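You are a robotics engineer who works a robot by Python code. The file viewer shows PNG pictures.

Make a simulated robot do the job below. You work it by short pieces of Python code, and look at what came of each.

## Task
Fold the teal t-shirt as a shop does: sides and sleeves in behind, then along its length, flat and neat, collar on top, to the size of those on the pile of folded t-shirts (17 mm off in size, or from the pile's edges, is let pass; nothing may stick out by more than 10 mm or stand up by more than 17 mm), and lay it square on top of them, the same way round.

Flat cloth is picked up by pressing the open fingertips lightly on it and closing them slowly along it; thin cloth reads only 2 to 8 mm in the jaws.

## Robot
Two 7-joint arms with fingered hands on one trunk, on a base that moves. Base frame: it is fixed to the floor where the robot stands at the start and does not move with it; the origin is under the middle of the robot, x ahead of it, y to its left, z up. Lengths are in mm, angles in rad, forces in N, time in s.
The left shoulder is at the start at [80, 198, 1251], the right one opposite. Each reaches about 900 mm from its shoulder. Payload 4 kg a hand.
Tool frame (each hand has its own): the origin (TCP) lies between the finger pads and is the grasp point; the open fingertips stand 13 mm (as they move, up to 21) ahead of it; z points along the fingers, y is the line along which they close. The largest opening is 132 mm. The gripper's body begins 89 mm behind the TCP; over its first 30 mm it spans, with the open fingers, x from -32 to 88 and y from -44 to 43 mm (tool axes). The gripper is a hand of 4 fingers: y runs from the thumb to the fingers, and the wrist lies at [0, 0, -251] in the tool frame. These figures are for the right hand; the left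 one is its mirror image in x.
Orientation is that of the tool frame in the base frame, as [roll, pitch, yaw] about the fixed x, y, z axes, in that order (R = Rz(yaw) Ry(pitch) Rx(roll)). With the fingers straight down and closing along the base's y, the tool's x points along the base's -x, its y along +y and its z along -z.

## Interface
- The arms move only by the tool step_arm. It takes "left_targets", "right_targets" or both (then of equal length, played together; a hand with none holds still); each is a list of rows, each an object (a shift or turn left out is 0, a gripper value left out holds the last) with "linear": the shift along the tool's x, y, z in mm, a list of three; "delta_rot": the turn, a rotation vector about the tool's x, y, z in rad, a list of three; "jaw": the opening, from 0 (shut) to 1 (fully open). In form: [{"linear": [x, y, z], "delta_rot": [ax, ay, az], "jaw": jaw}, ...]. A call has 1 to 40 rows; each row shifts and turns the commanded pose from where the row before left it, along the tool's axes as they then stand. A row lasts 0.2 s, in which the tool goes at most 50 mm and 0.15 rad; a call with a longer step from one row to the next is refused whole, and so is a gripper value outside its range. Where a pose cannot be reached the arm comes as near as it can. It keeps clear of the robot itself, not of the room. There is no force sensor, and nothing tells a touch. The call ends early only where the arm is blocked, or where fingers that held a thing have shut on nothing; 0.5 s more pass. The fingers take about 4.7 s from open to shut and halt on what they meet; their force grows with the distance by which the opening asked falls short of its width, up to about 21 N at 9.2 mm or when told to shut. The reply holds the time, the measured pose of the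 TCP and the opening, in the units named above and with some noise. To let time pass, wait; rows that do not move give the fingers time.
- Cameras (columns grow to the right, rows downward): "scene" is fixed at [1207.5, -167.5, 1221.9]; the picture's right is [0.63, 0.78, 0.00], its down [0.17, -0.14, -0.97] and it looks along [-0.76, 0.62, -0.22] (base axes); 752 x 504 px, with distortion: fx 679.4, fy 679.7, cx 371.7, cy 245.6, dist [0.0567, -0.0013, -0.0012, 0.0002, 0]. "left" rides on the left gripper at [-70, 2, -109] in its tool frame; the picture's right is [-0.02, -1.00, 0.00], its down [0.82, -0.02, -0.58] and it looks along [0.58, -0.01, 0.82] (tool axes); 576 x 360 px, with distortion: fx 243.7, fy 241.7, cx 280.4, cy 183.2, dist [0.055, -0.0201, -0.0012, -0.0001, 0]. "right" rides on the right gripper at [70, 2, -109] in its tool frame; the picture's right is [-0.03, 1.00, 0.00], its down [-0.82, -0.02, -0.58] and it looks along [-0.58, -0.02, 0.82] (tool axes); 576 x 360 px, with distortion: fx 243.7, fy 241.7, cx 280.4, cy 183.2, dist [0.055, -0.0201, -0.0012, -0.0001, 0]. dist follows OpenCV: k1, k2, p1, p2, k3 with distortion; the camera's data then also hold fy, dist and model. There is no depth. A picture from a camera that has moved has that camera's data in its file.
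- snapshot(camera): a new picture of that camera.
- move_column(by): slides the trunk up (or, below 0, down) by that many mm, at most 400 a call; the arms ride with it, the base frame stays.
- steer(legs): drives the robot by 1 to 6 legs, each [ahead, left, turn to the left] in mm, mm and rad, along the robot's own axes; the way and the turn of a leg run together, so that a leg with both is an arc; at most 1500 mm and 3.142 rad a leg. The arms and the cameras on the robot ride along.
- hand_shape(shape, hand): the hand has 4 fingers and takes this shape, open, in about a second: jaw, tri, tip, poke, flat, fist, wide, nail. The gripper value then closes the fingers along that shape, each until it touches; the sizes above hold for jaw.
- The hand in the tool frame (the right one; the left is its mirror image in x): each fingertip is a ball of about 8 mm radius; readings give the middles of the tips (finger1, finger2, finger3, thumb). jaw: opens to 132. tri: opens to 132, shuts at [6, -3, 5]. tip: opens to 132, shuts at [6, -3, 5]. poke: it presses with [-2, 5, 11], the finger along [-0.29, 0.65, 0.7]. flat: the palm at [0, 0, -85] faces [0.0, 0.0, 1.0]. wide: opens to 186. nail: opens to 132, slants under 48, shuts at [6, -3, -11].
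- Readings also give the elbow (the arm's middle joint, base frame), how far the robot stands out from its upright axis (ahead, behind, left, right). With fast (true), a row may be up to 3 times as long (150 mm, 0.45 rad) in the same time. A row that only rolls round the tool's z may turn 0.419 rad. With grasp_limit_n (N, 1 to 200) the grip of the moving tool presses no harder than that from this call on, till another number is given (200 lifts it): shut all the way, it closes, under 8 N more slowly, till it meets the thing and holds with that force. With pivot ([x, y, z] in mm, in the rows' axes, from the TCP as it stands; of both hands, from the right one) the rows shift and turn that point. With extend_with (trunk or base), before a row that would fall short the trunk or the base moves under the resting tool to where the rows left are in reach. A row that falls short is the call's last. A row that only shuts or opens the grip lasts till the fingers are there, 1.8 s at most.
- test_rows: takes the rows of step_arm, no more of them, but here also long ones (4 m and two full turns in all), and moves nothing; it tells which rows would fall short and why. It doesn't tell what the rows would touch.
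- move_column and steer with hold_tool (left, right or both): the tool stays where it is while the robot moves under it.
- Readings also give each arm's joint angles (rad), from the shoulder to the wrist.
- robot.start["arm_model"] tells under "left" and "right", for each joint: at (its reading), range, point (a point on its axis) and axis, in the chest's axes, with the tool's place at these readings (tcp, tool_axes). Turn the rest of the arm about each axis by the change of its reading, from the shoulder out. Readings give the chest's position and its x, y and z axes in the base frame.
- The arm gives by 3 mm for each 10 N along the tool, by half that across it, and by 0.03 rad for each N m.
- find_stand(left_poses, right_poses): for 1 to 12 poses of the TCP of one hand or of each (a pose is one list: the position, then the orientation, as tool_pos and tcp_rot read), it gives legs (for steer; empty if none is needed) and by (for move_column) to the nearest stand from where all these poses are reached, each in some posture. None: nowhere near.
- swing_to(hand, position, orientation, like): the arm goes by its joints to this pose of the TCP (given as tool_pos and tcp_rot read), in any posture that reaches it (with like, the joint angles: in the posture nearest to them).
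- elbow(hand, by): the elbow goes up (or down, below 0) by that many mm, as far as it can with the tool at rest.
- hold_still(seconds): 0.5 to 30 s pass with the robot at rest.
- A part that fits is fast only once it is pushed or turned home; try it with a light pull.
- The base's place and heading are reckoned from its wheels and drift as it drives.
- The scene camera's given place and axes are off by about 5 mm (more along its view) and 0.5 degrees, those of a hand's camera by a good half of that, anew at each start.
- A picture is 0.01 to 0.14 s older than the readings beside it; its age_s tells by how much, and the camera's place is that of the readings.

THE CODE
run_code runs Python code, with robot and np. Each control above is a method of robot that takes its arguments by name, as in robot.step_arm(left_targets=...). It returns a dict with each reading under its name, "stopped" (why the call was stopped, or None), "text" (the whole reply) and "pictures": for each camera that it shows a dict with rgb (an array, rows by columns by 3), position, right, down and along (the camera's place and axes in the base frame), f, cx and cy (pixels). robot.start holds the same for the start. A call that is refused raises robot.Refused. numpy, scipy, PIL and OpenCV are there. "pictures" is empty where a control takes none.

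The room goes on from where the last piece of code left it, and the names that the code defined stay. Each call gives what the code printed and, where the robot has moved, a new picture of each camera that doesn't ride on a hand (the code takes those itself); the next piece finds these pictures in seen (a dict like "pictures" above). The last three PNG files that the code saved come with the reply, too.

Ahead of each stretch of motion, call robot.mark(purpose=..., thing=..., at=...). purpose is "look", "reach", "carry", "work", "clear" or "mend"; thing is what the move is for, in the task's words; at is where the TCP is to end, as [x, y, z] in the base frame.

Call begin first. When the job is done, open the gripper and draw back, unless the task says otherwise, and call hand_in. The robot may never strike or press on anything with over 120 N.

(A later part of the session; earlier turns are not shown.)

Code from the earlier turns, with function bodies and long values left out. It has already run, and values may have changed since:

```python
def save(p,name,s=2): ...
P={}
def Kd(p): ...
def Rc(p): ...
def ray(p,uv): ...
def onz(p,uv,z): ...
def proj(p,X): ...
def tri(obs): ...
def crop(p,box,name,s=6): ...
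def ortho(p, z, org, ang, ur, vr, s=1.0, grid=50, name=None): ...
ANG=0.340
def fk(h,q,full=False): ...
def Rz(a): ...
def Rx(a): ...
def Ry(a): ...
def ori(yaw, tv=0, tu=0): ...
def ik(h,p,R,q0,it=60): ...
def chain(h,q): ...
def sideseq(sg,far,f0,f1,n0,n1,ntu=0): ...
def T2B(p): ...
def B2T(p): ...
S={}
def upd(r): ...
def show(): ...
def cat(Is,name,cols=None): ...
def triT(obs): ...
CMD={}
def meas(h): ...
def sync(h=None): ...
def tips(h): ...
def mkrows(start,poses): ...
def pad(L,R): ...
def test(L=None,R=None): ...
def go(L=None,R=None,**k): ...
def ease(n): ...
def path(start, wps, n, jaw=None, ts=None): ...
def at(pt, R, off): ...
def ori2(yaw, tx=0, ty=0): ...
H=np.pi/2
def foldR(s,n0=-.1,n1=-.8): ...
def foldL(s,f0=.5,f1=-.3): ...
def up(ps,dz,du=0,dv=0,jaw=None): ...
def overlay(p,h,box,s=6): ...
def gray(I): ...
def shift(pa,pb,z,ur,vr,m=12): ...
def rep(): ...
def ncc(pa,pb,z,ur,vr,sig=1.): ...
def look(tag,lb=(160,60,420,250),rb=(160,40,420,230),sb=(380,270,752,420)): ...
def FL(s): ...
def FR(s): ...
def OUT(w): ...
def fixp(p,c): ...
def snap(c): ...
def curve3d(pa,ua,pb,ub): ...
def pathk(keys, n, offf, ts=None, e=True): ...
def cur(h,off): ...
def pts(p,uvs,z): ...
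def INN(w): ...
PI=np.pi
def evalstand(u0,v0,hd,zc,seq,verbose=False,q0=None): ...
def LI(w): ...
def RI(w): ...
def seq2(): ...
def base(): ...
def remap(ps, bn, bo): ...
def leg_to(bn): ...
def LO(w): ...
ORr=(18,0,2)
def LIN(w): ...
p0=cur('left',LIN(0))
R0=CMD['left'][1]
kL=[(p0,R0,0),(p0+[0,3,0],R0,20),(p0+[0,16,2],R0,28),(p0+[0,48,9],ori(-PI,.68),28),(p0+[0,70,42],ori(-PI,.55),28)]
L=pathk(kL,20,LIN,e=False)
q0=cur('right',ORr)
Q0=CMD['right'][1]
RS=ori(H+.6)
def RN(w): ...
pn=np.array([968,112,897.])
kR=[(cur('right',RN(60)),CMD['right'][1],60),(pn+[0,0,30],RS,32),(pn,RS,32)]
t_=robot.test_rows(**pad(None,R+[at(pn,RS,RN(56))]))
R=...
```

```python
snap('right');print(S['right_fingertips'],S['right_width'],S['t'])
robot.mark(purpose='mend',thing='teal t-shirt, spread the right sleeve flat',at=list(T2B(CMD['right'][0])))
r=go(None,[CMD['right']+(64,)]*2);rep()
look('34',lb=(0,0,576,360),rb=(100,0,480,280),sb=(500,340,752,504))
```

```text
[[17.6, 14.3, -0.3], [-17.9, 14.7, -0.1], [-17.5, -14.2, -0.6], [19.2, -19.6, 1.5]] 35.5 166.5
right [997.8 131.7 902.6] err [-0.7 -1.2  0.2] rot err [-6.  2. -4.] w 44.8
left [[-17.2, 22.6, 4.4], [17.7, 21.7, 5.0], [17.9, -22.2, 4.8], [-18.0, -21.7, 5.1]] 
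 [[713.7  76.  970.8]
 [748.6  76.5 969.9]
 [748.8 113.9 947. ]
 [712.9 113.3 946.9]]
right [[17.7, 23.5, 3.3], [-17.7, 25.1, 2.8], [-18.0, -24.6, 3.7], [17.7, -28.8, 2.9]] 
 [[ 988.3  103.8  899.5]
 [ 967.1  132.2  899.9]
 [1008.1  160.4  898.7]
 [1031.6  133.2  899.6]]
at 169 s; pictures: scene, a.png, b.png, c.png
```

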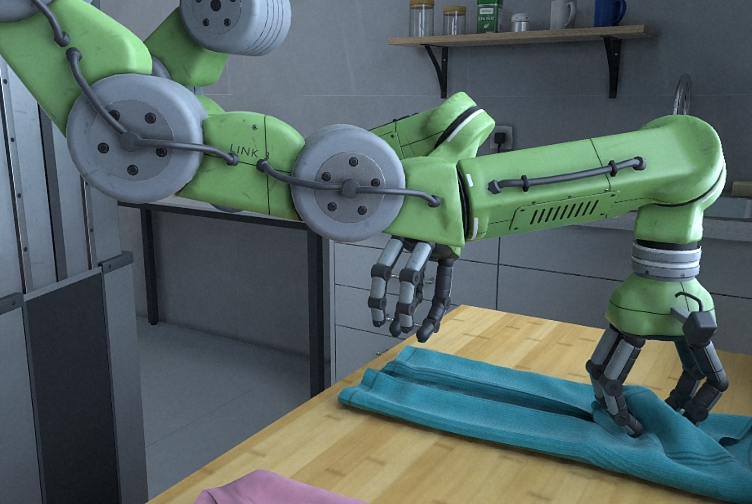

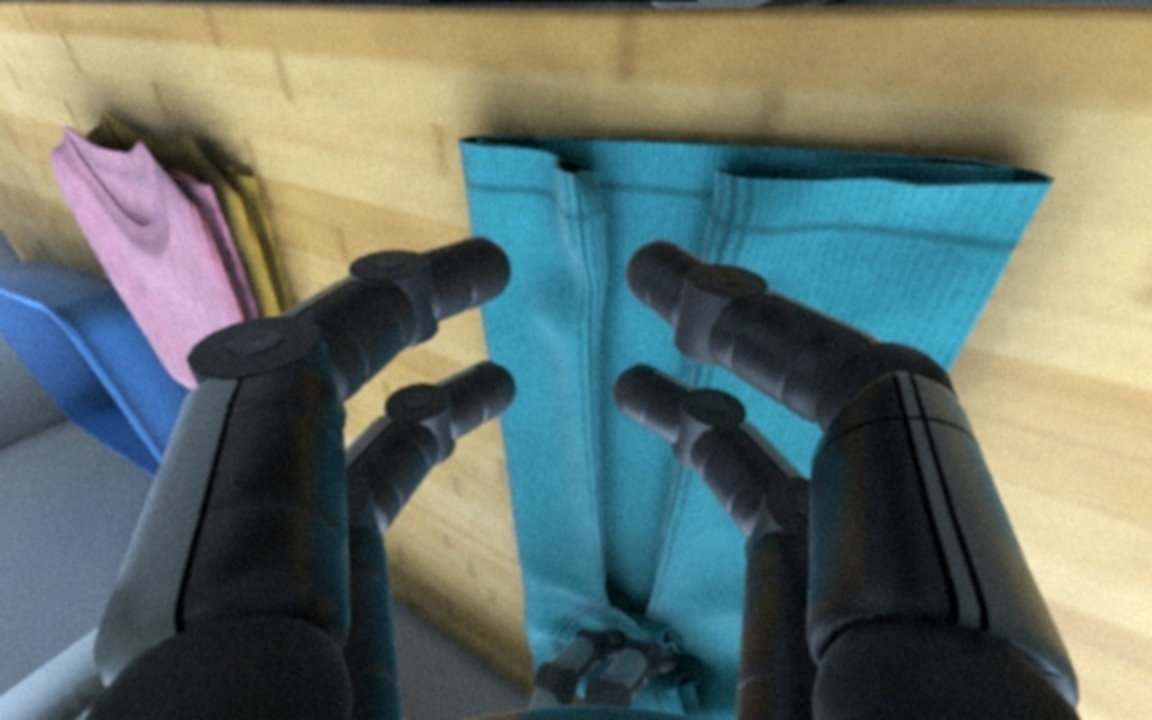

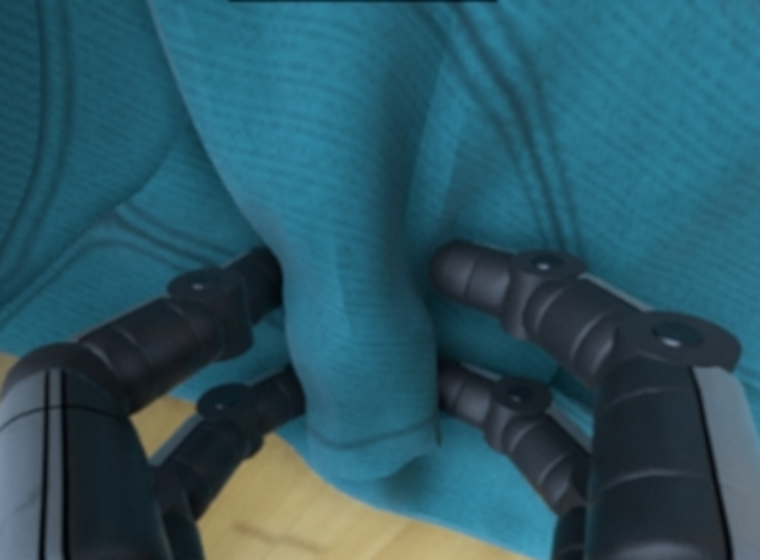

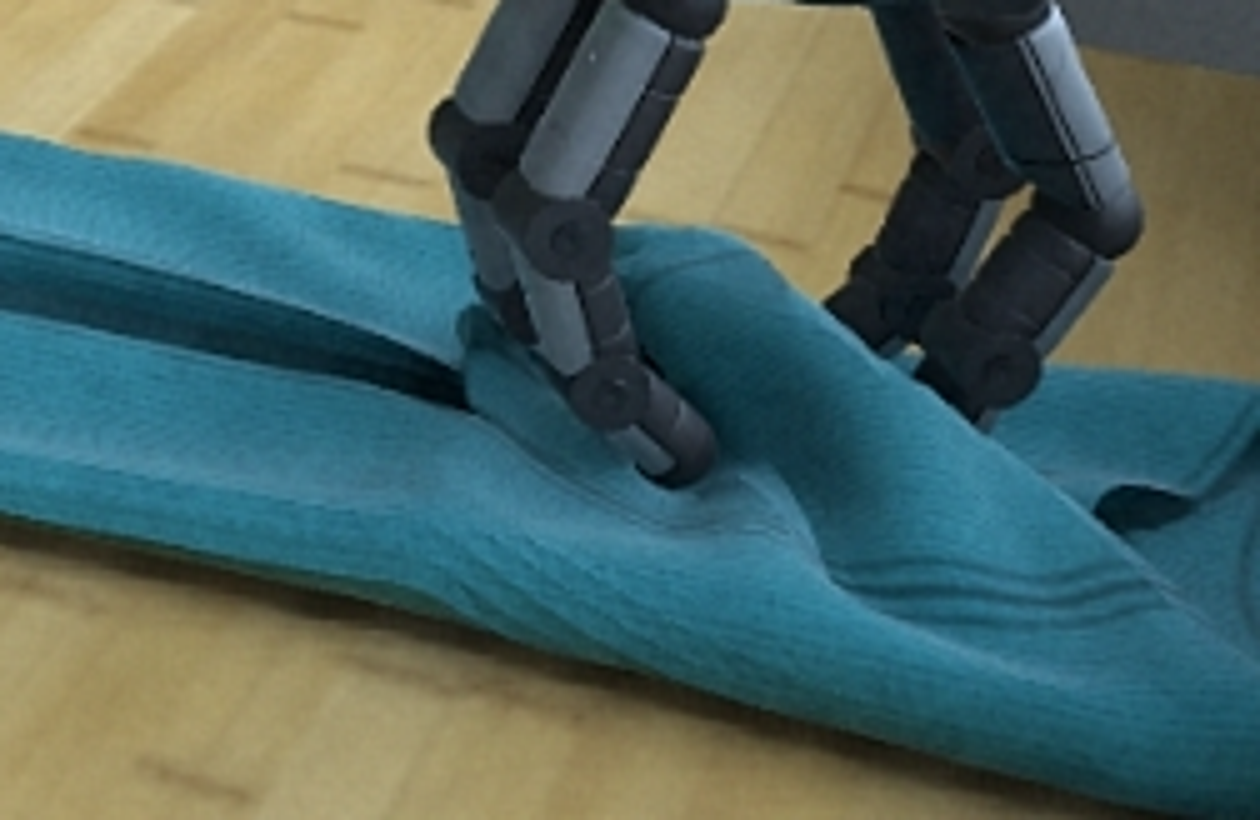

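```python
c=CMD['right']
R=[up(c,0,jaw=85),up(c,.5,jaw=85),up(c,2,jaw=85),up(c,4,jaw=85),up(c,6,jaw=85),up(c,9,jaw=85),up(c,13,jaw=85),up(c,20,jaw=85),up(c,30,jaw=85),up(c,42,jaw=85),up(c,52,jaw=85),up(c,58,jaw=85)]
r=go(None,R);rep()
look('35',lb=(0,0,576,360),rb=(0,0,576,360),sb=(500,340,752,504))
ortho(P['r35'],898,(0,0),ANG,(860,1160),(-20,240),s=3,grid=20,name='a.png')
```

```text
right [998.6 132.4 960.2] err [ 0.1 -0.4 -0.2] rot err [-4. -1. -4.] w 82.9
left [[-17.2, 22.6, 4.4], [17.7, 21.7, 5.0], [17.9, -22.2, 4.8], [-18.0, -21.7, 5.1]] 
 [[714.1  76.2 970.8]
 [749.   76.7 969.8]
 [749.1 114.1 946.8]
 [713.2 113.5 946.8]]
right [[18.8, 50.1, 5.9], [-17.9, 50.1, 4.9], [-18.4, -50.0, 4.7], [17.8, -49.9, 6.5]] 
 [[ 967.7   88.7  954.5]
 [ 947.1  119.1  955.3]
 [1029.7  175.7  955.3]
 [1049.9  145.7  953.7]]
at 173 s; pictures: scene, b.png, c.png, a.png
```

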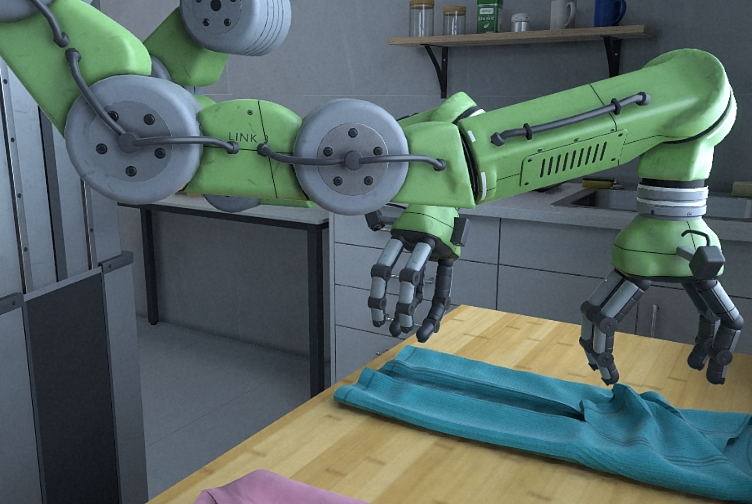

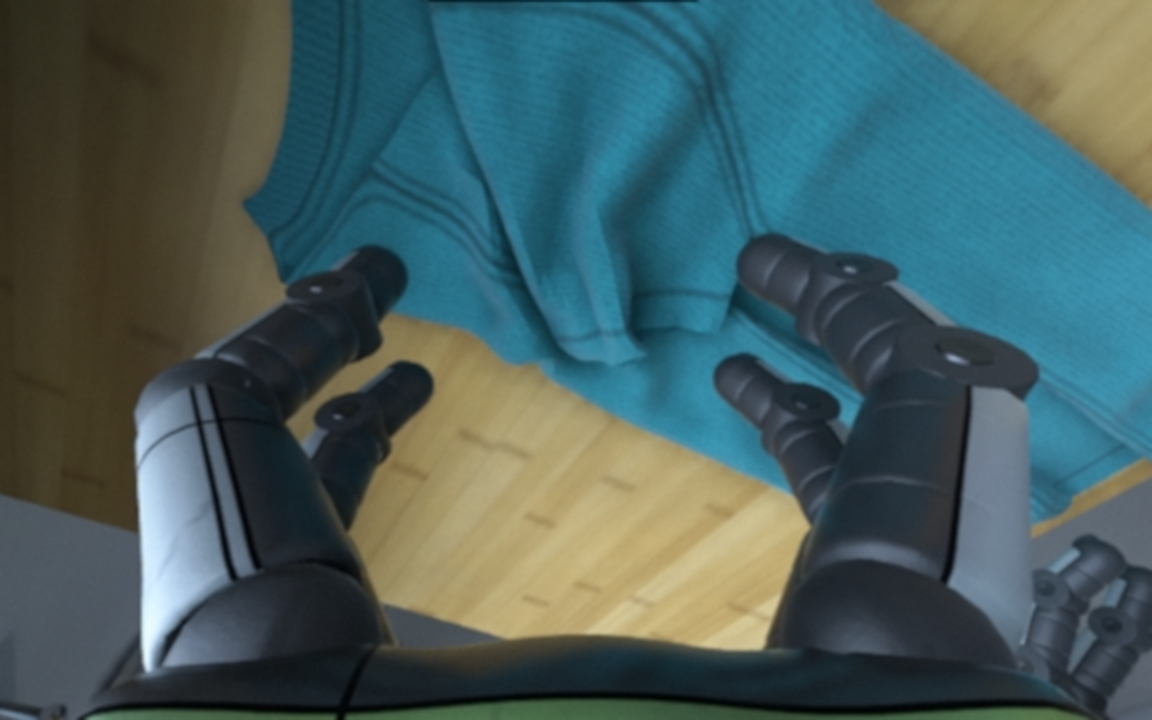

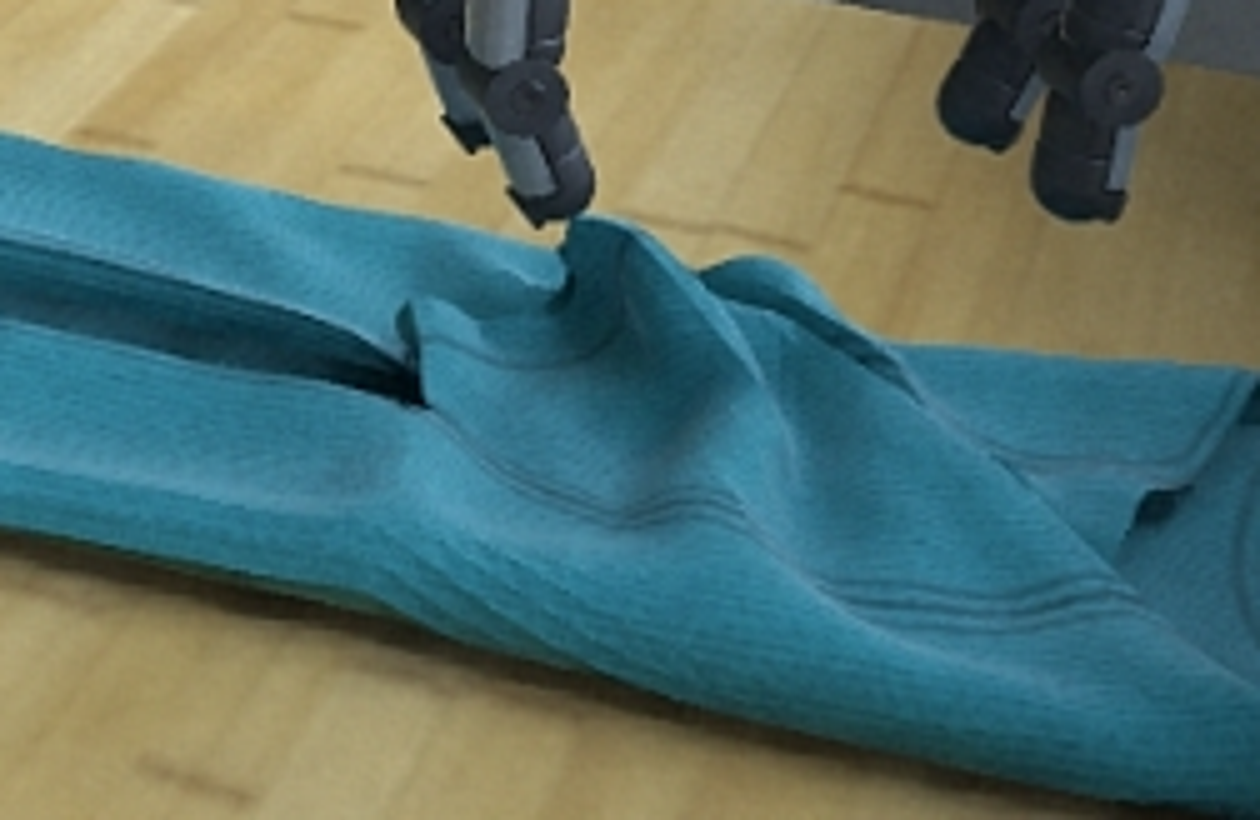

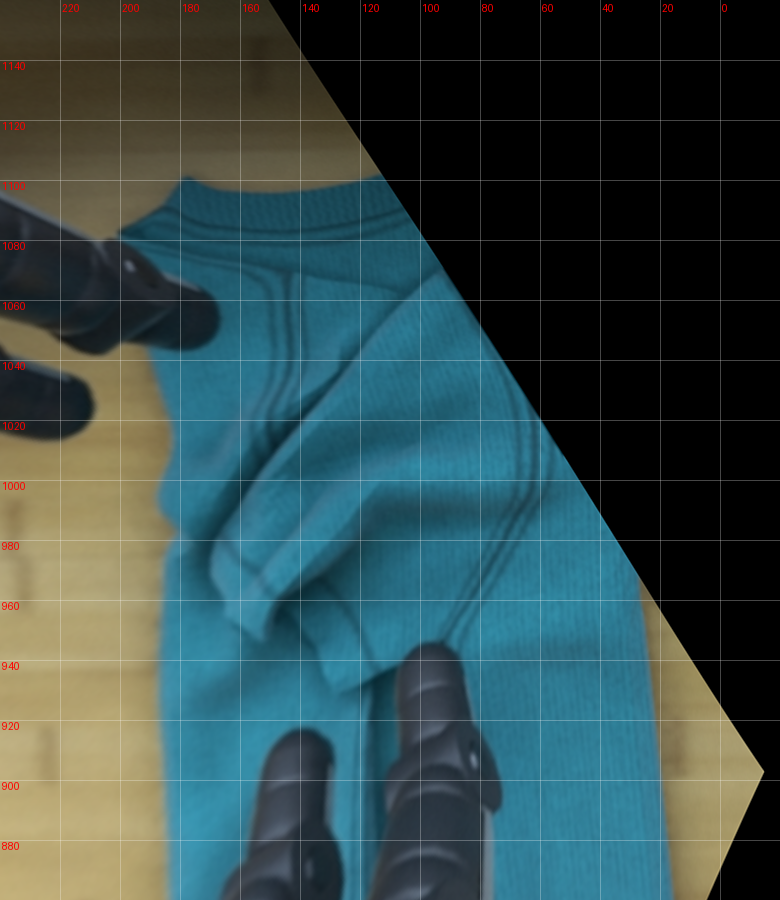

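```python
sync()
robot.mark(purpose='mend',thing='teal t-shirt, pull the cross wrinkle out',at=list(T2B([1100,200,920])))
RA=ori(H+.6)@Rx(.35)
print('wrist dir',-RA[:,2])
RLh=ori(-PI,.35)
wR=83;wL=27
pR=np.array([1054,166,895.8]);pL=np.array([868,163,895.8])
R=path(CMD['right'],[at(pR+[-5,-5,35],RA,RN(wR)),at(pR,RA,RN(wR))],13,ts=[0,.68,1])
L=path(CMD['left'],[at(pL+[-10,0,35],RLh,LIN(wL)),at(pL,RLh,LIN(wL))],13,ts=[0,.68,1])
t_=robot.test_rows(**pad(L,R+[up(R[-1],0,24,8)]));print(t_['text'].split('\n')[0])
if 'every row' in t_['text'] and -RA[0,2]<0:
    r=go(L,R);rep()
    dl=S['left_tool_pos'][2]-CMD['left'][0][2];dr=S['right_tool_pos'][2]-CMD['right'][0][2];print(dl,dr)
    L=[up(CMD['left'],dl-2.)];R=path(up(CMD['right'],dr-1.8)[:2],[up(CMD['right'],dr-1.8,22,8)[:2]],7)
    r=go(L,R);rep()
    look('36',lb=(0,0,576,360),rb=(0,0,576,360),sb=(500,340,752,504))
```

```text
wrist dir [-0.3 -0.2  0.9]
every row is in reach
left [867.8 144.1 909. ] err [-0.2 -0.   2.1] rot err [-5. -3. -3.] w 27.0
right [1090.4  191.3  919.2] err [-0.5  0.   1.7] rot err [-1.  2. -1.] w 82.5
left [[-17.2, 22.6, 4.4], [17.7, 21.7, 5.0], [17.9, -21.6, 5.8], [-17.7, -19.8, 6.0]] 
 [[850.6 121.5 912.7]
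 [885.5 122.  911.9]
 [885.8 162.3 896.1]
 [850.2 160.7 896.4]]
right [[18.8, 50.1, 5.9], [-17.9, 50.1, 4.9], [-18.4, -50.0, 4.7], [17.8, -49.9, 6.5]] 
 [[1063.8  150.4  896.6]
 [1042.8  180.5  897.5]
 [1120.2  233.9  931.8]
 [1141.   204.3  930.1]]
2.0702062883184453 1.729694966718398
left [864.2 142.5 911. ] err [-3.8 -1.7  4. ] rot err [-3. -9. -3.] w 27.8
right [1101.2  198.1  919.8] err [-11.8  -1.2   2.4] rot err [  5. -20.  -8.] w 78.4
left [[-17.2, 22.6, 4.4], [17.7, 21.7, 5.0], [17.9, -23.4, 5.3], [-18.2, -22.5, 6.0]] 
 [[846.9 119.8 914.5]
 [881.8 120.3 914. ]
 [882.3 162.5 898.1]
 [846.2 161.6 897.4]]
right [[18.8, 50.1, 5.9], [-17.9, 50.1, 4.9], [-18.4, -50.0, 4.7], [19.7, -42.9, 6.3]] 
 [[1074.8  157.5  896.3]
 [1054.   187.8  897. ]
 [1131.   240.4  933.4]
 [1147.2  205.4  929.6]]
at 178 s; pictures: scene, a.png, b.png, c.png
```

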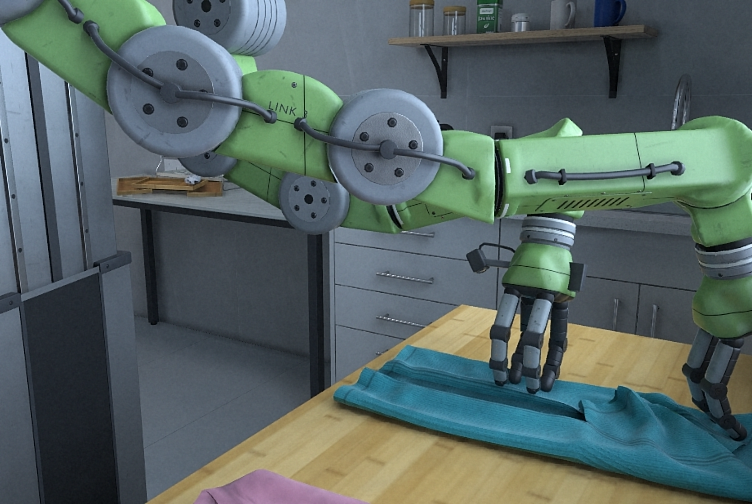

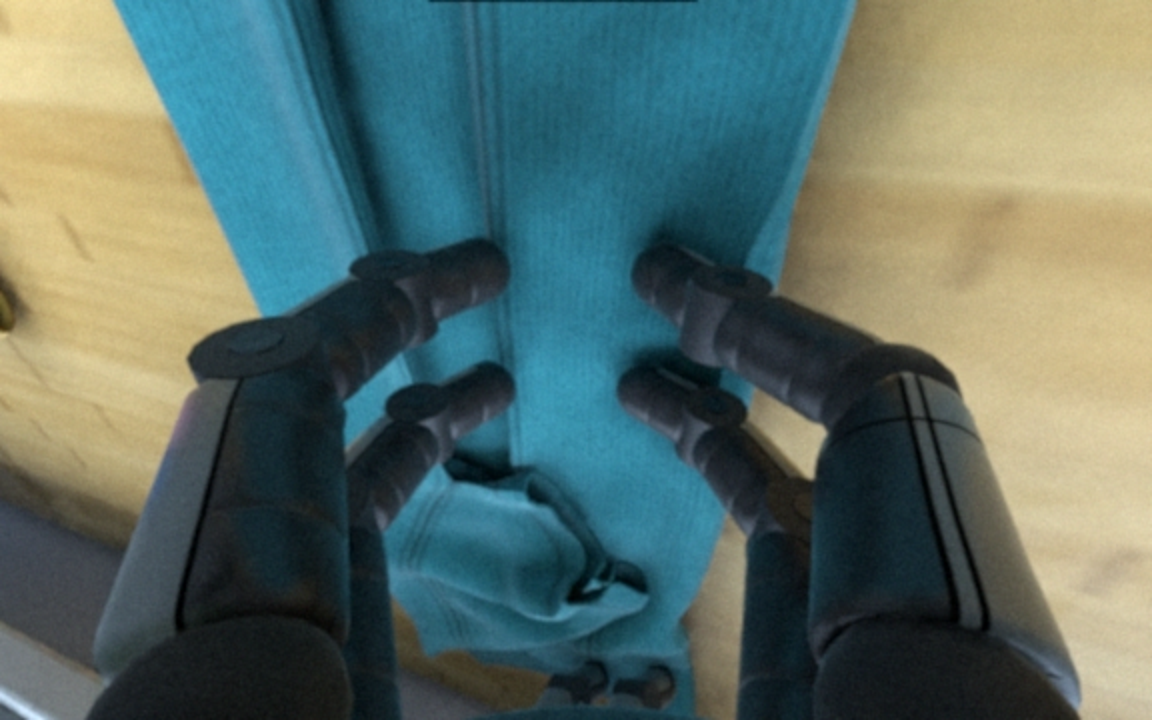

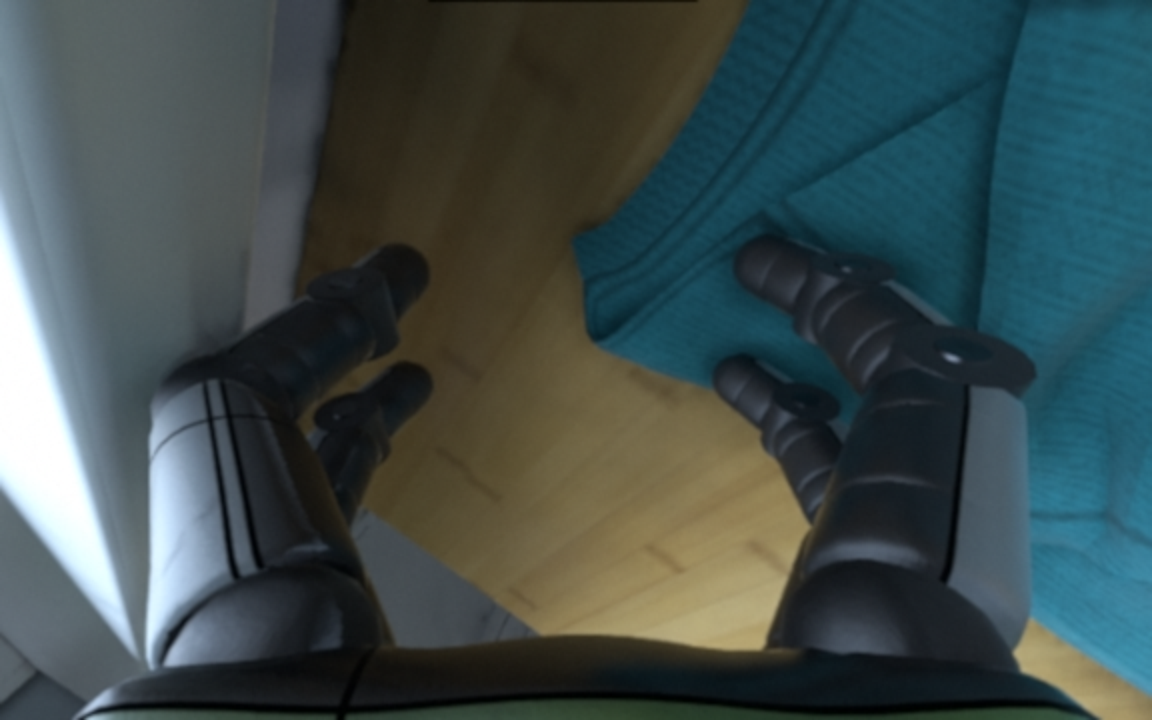

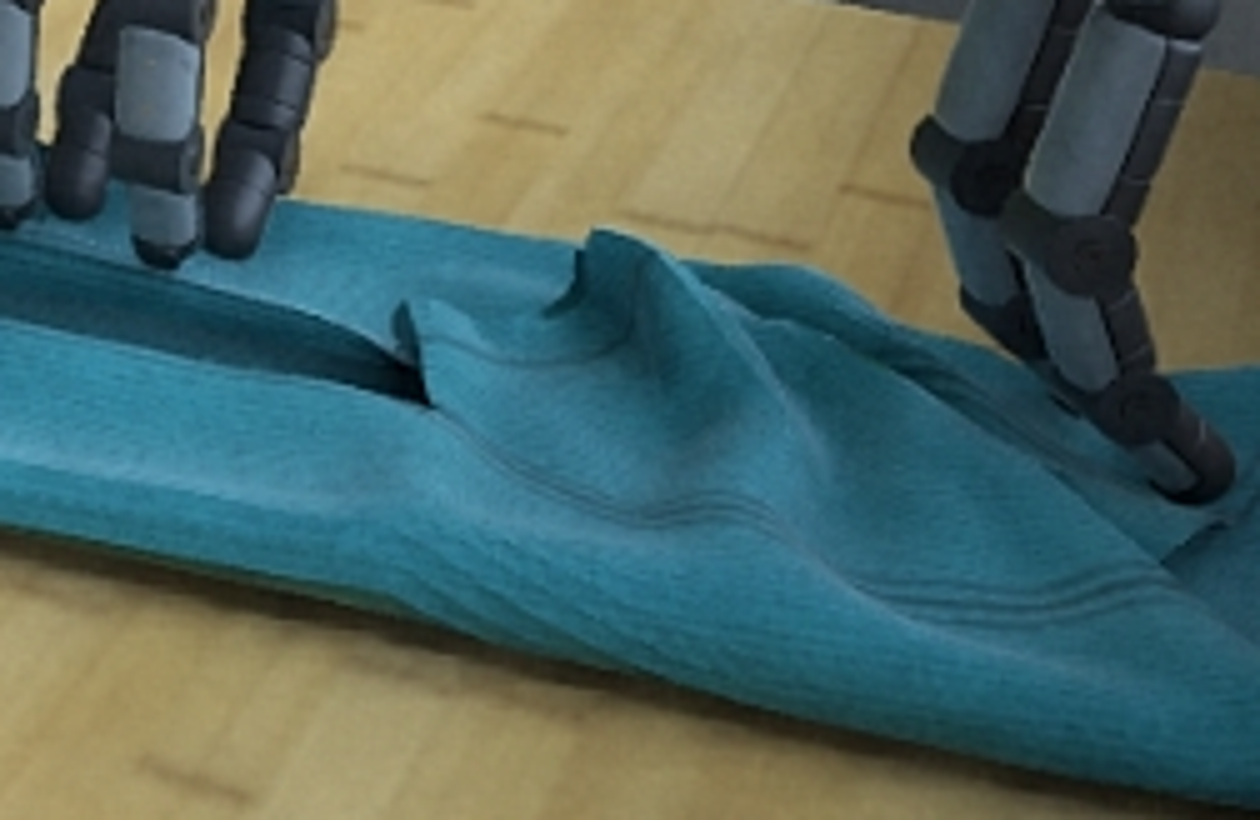

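```python
import inspect
rep()
```

```text
left [[-17.2, 22.6, 4.4], [17.7, 21.7, 5.0], [17.9, -23.4, 5.3], [-18.2, -22.5, 6.0]] 
 [[846.9 119.8 914.5]
 [881.8 120.3 914. ]
 [882.3 162.5 898.1]
 [846.2 161.6 897.4]]
right [[18.8, 50.1, 5.9], [-17.9, 50.1, 4.9], [-18.4, -50.0, 4.7], [19.7, -42.9, 6.3]] 
 [[1074.8  157.5  896.3]
 [1054.   187.8  897. ]
 [1131.   240.4  933.4]
 [1147.2  205.4  929.6]]
at 178 s; pictures: none, as the robot has not moved
```

```python
p0,R0=CMD['right']
robot.mark(purpose='mend',thing='teal t-shirt (draw the hand off the sill)',at=list(T2B(p0+[-70,-30,60])))
Rr=path((p0,R0),[(p0+[-13,0,3],R0),(p0+[-25,-3,22],R0),(p0+[-70,-30,60],R0)],8,ts=[0,.3,.6,1])
test(None,Rr)
go(None,Rr)
rep()
look('60',(0,0,576,360),(0,0,576,360))
```

```text
every row is in reach
right fingertips at the last pose, as now bent (base frame): [[915.0, 461.0, 956.0], [885.0, 482.0, 956.0], [941.0, 558.0, 990.0], [968.0, 532.0, 987.0]]
right [1042.1  168.9  977.5] err [-0.9 -0.3  0.1] rot err [ 1.  2. -1.] w 87.7
left [[-17.2, 22.6, 4.4], [17.7, 21.7, 5.0], [18.0, -21.7, 5.3], [-17.5, -20.8, 4.7]] 
 [[851.5 121.2 913.2]
 [886.4 121.8 912.4]
 [886.9 162.4 897.1]
 [851.4 161.8 897.8]]
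right [[18.3, 51.0, 4.7], [-18.4, 50.9, 4.7], [-18.4, -50.0, 4.7], [18.7, -50.1, 4.8]] 
 [[1014.1  127.8  955.6]
 [ 993.5  158.1  955.7]
 [1071.9  211.5  990.2]
 [1092.9  180.9  990.1]]
at 180 s; pictures: scene, a.png, b.png, c.png
```

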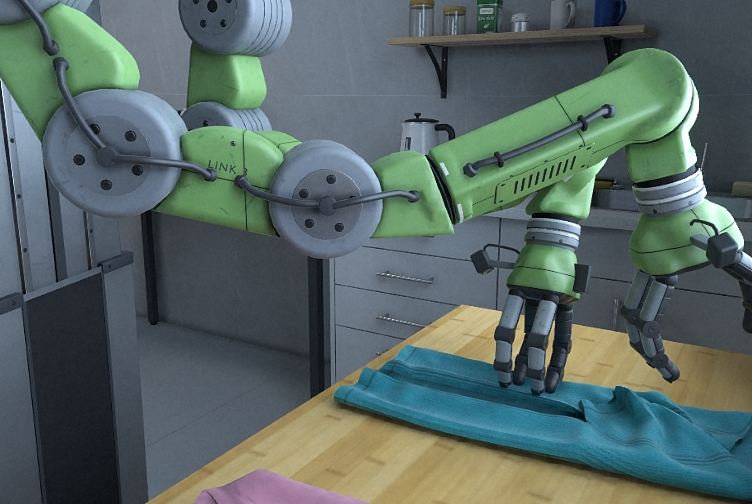

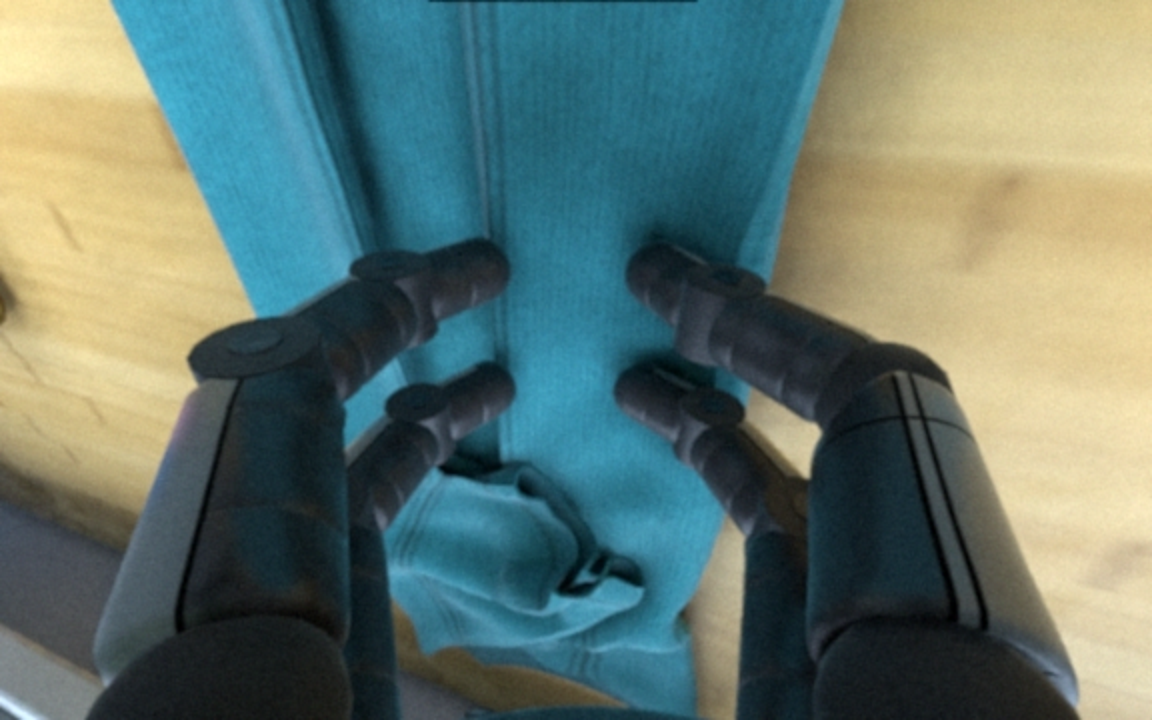

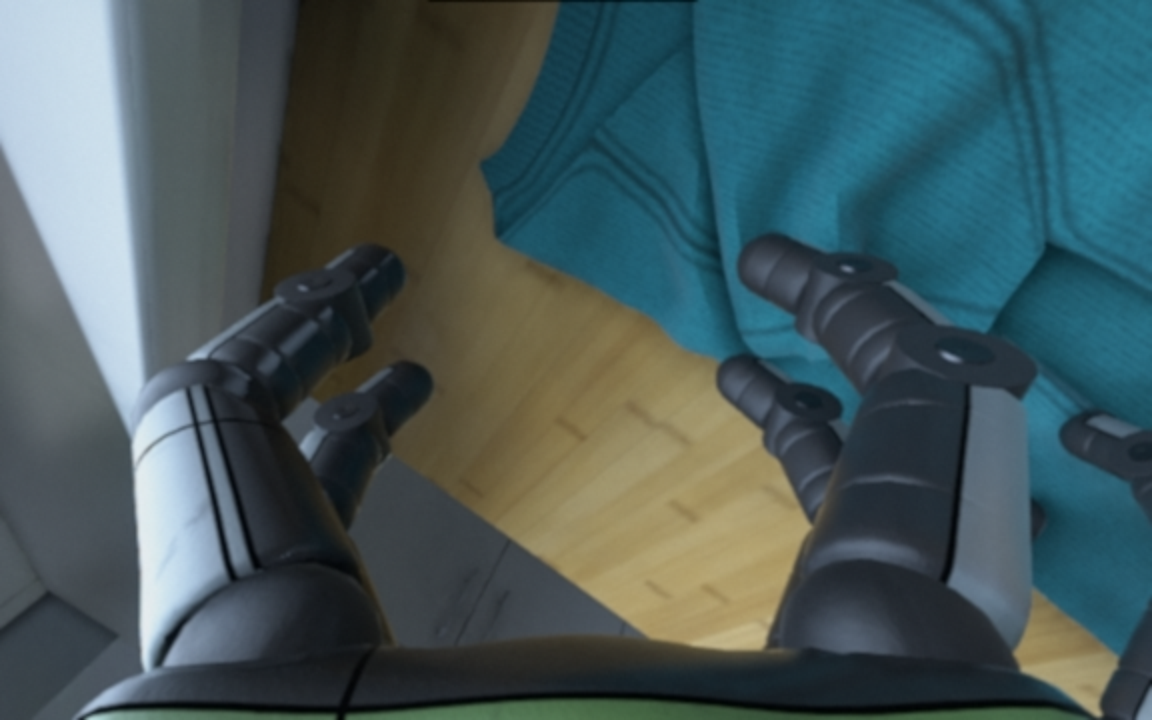

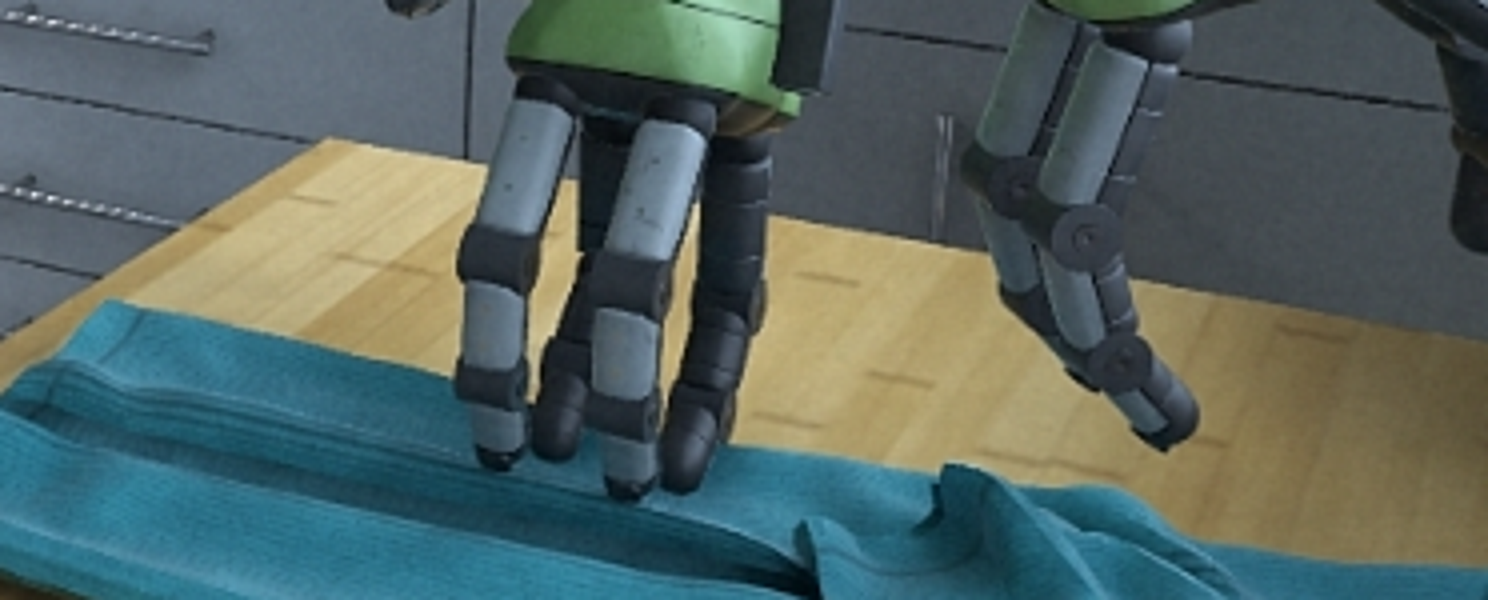

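```python
crop(P['s60'],(520,360,752,504),'a.png',6)
crop(P['l60'],(180,210,380,360),'b.png',6)
I1=ortho(P['r60'],895,(0,0),ANG,(900,1170),(-20,240),2.5,50)
I2=ortho(P['s60'],895,(0,0),ANG,(900,1170),(-20,240),2.5,50)
cat([I1,I2],'c.png',2)
```

```text
at 180 s; pictures: a.png, b.png, c.png
```

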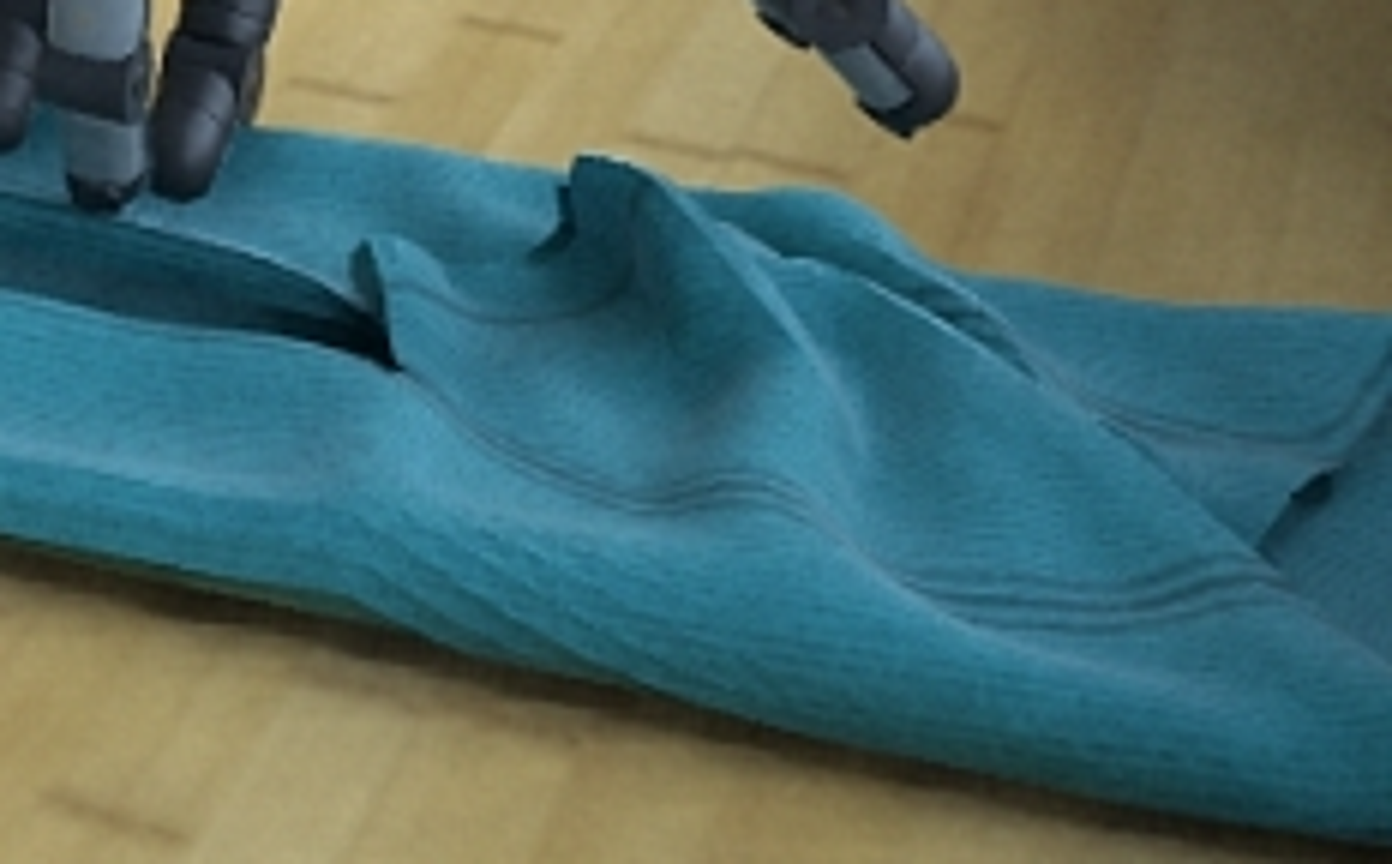

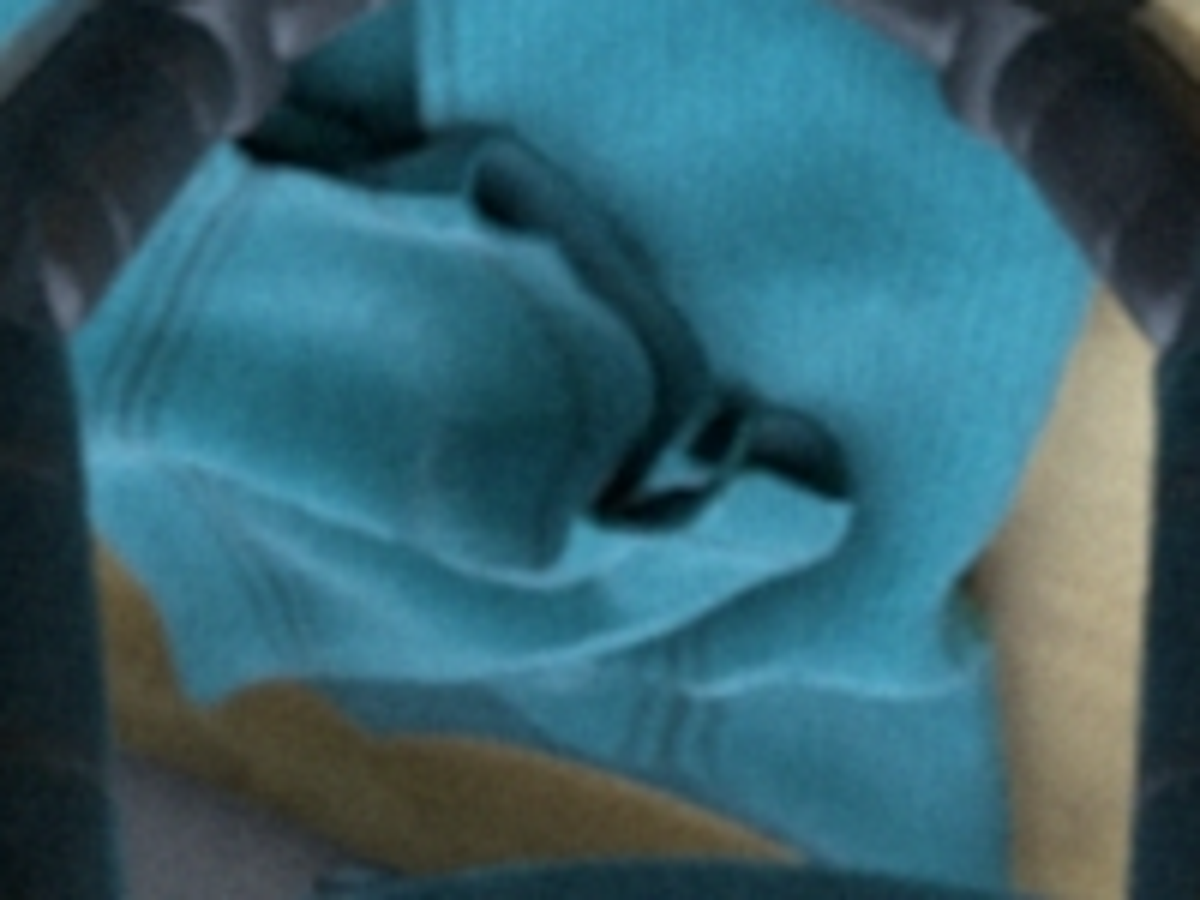

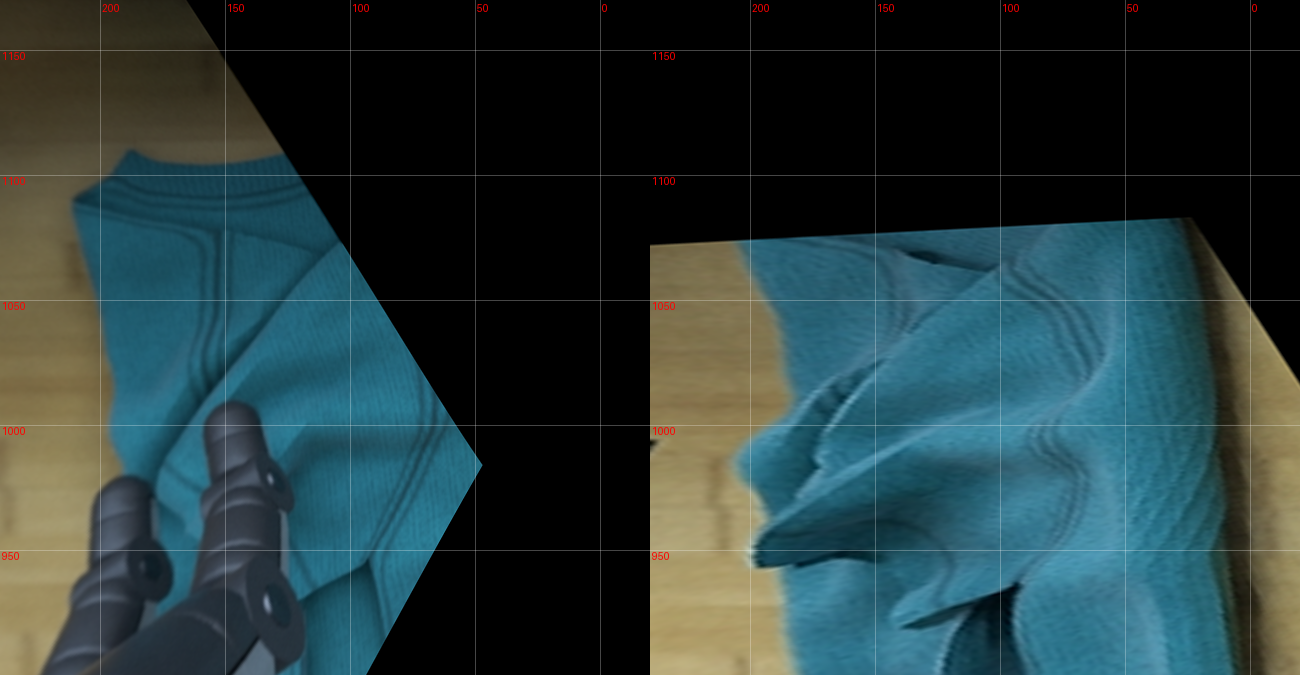

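```python
print(base(),S['chest_pos'] if 'chest_pos' in S else [k for k in S])
p0,R0=CMD['right'];w=85
off=RN(w);print(off,cur('right',off))
keys=[(cur('right',off),R0),((962,132,945),R0),((944,127,912),R0),((950,129,903),R0),((990,147,902.5),R0),((1030,165,901),R0),((1046,170,915),R0)]
W=[at(k[0],k[1],off) for k in keys]
Rr=path(W[0],W[1:],22,ts=[0,.17,.3,.38,.62,.86,1])
test(None,Rr)
```

```text
[421.5 -62.5   0.3] ['stopped', 't', 'left_tool_pos', 'left_tcp_rot', 'left_width', 'left_shape', 'left_fingertips', 'left_joint angles', 'left_elbow', 'right_tool_pos', 'right_tcp_rot', 'right_width', 'right_shape', 'right_fingertips', 'right_joint angles', 'right_elbow', 'trunk travel left (down, up)', 'robot x, y, heading', 'stands out', 'chest position', 'chest axes', 'taken', "left joints allow a turn about the tool's z of", "right joints allow a turn about the tool's z of", 'stopped in row 5 (right hand)']
(0, 50.5, 5) [1005.2  143.5  955.4]
every row is in reach
right fingertips at the last pose, as now bent (base frame): [[943.0, 498.0, 915.0], [914.0, 520.0, 915.0], [970.0, 596.0, 950.0], [1001.0, 575.0, 950.0]]
at 180 s; pictures: scene
```

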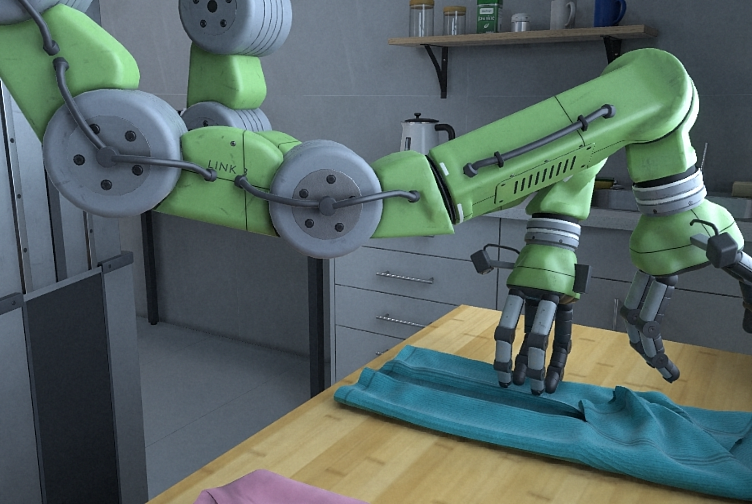

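```python
def handpts(h,ps,w):
    p,R=ps[:2];sx=1 if h=='right' else -1;Q=[]
    for x in(-18,18):
        for s in(-1,1):
            ch=np.array([[x,s*(w/2+8),5],[x,s*(w/2+27-w*.06),-14],[x,s*(46+w*.28),-42],[x,s*32,-89]],float)
            for a,b in zip(ch[:-1],ch[1:]):
                for t in np.linspace(0,1,5):Q.append(list(a+(b-a)*t)+[10])
    for x in np.linspace(-25,25,4):
        for y in np.linspace(-34,34,5):
            for z in np.linspace(-99,-140,4):Q.append([x,y,z,11])
    for z in np.linspace(-150,-260,6):Q.append([0,0,z,45])
    Q+= [[sx*70,2,-109,22],[sx*50,2,-130,15]]
    Q=np.array(Q,float);return Q[:,:3]@R.T+p,Q[:,3]
def gap(L,wl,Rr,wr):
    a,ra=handpts('left',L,wl);b,rb=handpts('right',Rr,wr)
    return round((np.linalg.norm(a[:,None]-b[None],axis=2)-ra[:,None]-rb[None]).min(),1)
for yaw,t in((.6,.35),(.6,.2),(.4,.22),(.3,.22)):
    R1=ori(H+yaw)@Rx(t)
    print(yaw,t,gap(CMD['left'],27,at((946,128,908),R1,off),85))
R1=ori(H+.4)@Rx(.22)
keys=[(cur('right',off),R0),((964,134,945),R1),((946,128,913),R1),((952,130,903),R1),((990,147,902.5),R1),((1022,162,901),R1),((1032,165,918),R1)]
W=[at(k[0],k[1],off) for k in keys]
Rr=path(W[0],W[1:],22,ts=[0,.17,.3,.38,.62,.86,1])
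test(None,Rr)
print(min(gap(CMD['left'],27,r,85) for r in Rr), max((handpts('right',r,85)[0][:,0]+handpts('right',r,85)[1]).max() for r in Rr))
```

```text
0.6 0.35 2.0
0.6 0.2 11.3
0.4 0.22 10.9
0.3 0.22 11.5
every row is in reach
right fingertips at the last pose, as now bent (base frame): [[929.0, 486.0, 918.0], [905.0, 513.0, 918.0], [978.0, 580.0, 940.0], [1004.0, 553.0, 940.0]]
11.7 1148.469614569937
at 180 s; pictures: scene
```

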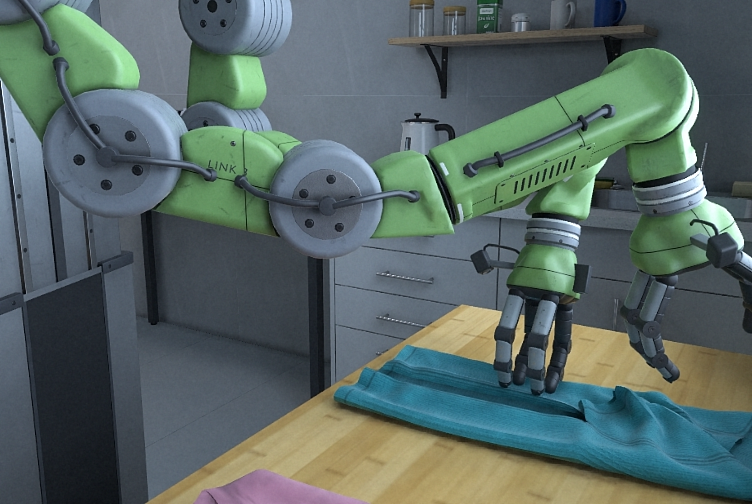

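```python
keys=[(cur('right',off),R0),((964,134,945),R1),((946,128,913),R1),((952,130,903),R1),((988,146,902.5),R1),((1021,162,901.5),R1),((1022,163,915),R1),((1000,150,955),R1)]
W=[at(k[0],k[1],off) for k in keys]
Rr=path(W[0],W[1:],26,ts=[0,.15,.26,.33,.53,.74,.84,1])
print(min(gap(CMD['left'],27,r,85) for r in Rr), max((handpts('right',r,85)[0][:,0]+handpts('right',r,85)[1]).max() for r in Rr))
robot.mark(purpose='work',thing='teal t-shirt (smooth the right sleeve)',at=list(T2B(W[-1][0])))
go(None,Rr)
look('61',(180,210,380,360),(0,0,576,360),(520,360,752,504))
```

```text
11.6 1138.4281912555102
right [1043.9  168.7  971.1] err [-0.5 -0.   0.2] rot err [1. 2. 4.] w 85.8
at 186 s; pictures: scene, a.png, b.png, c.png
```

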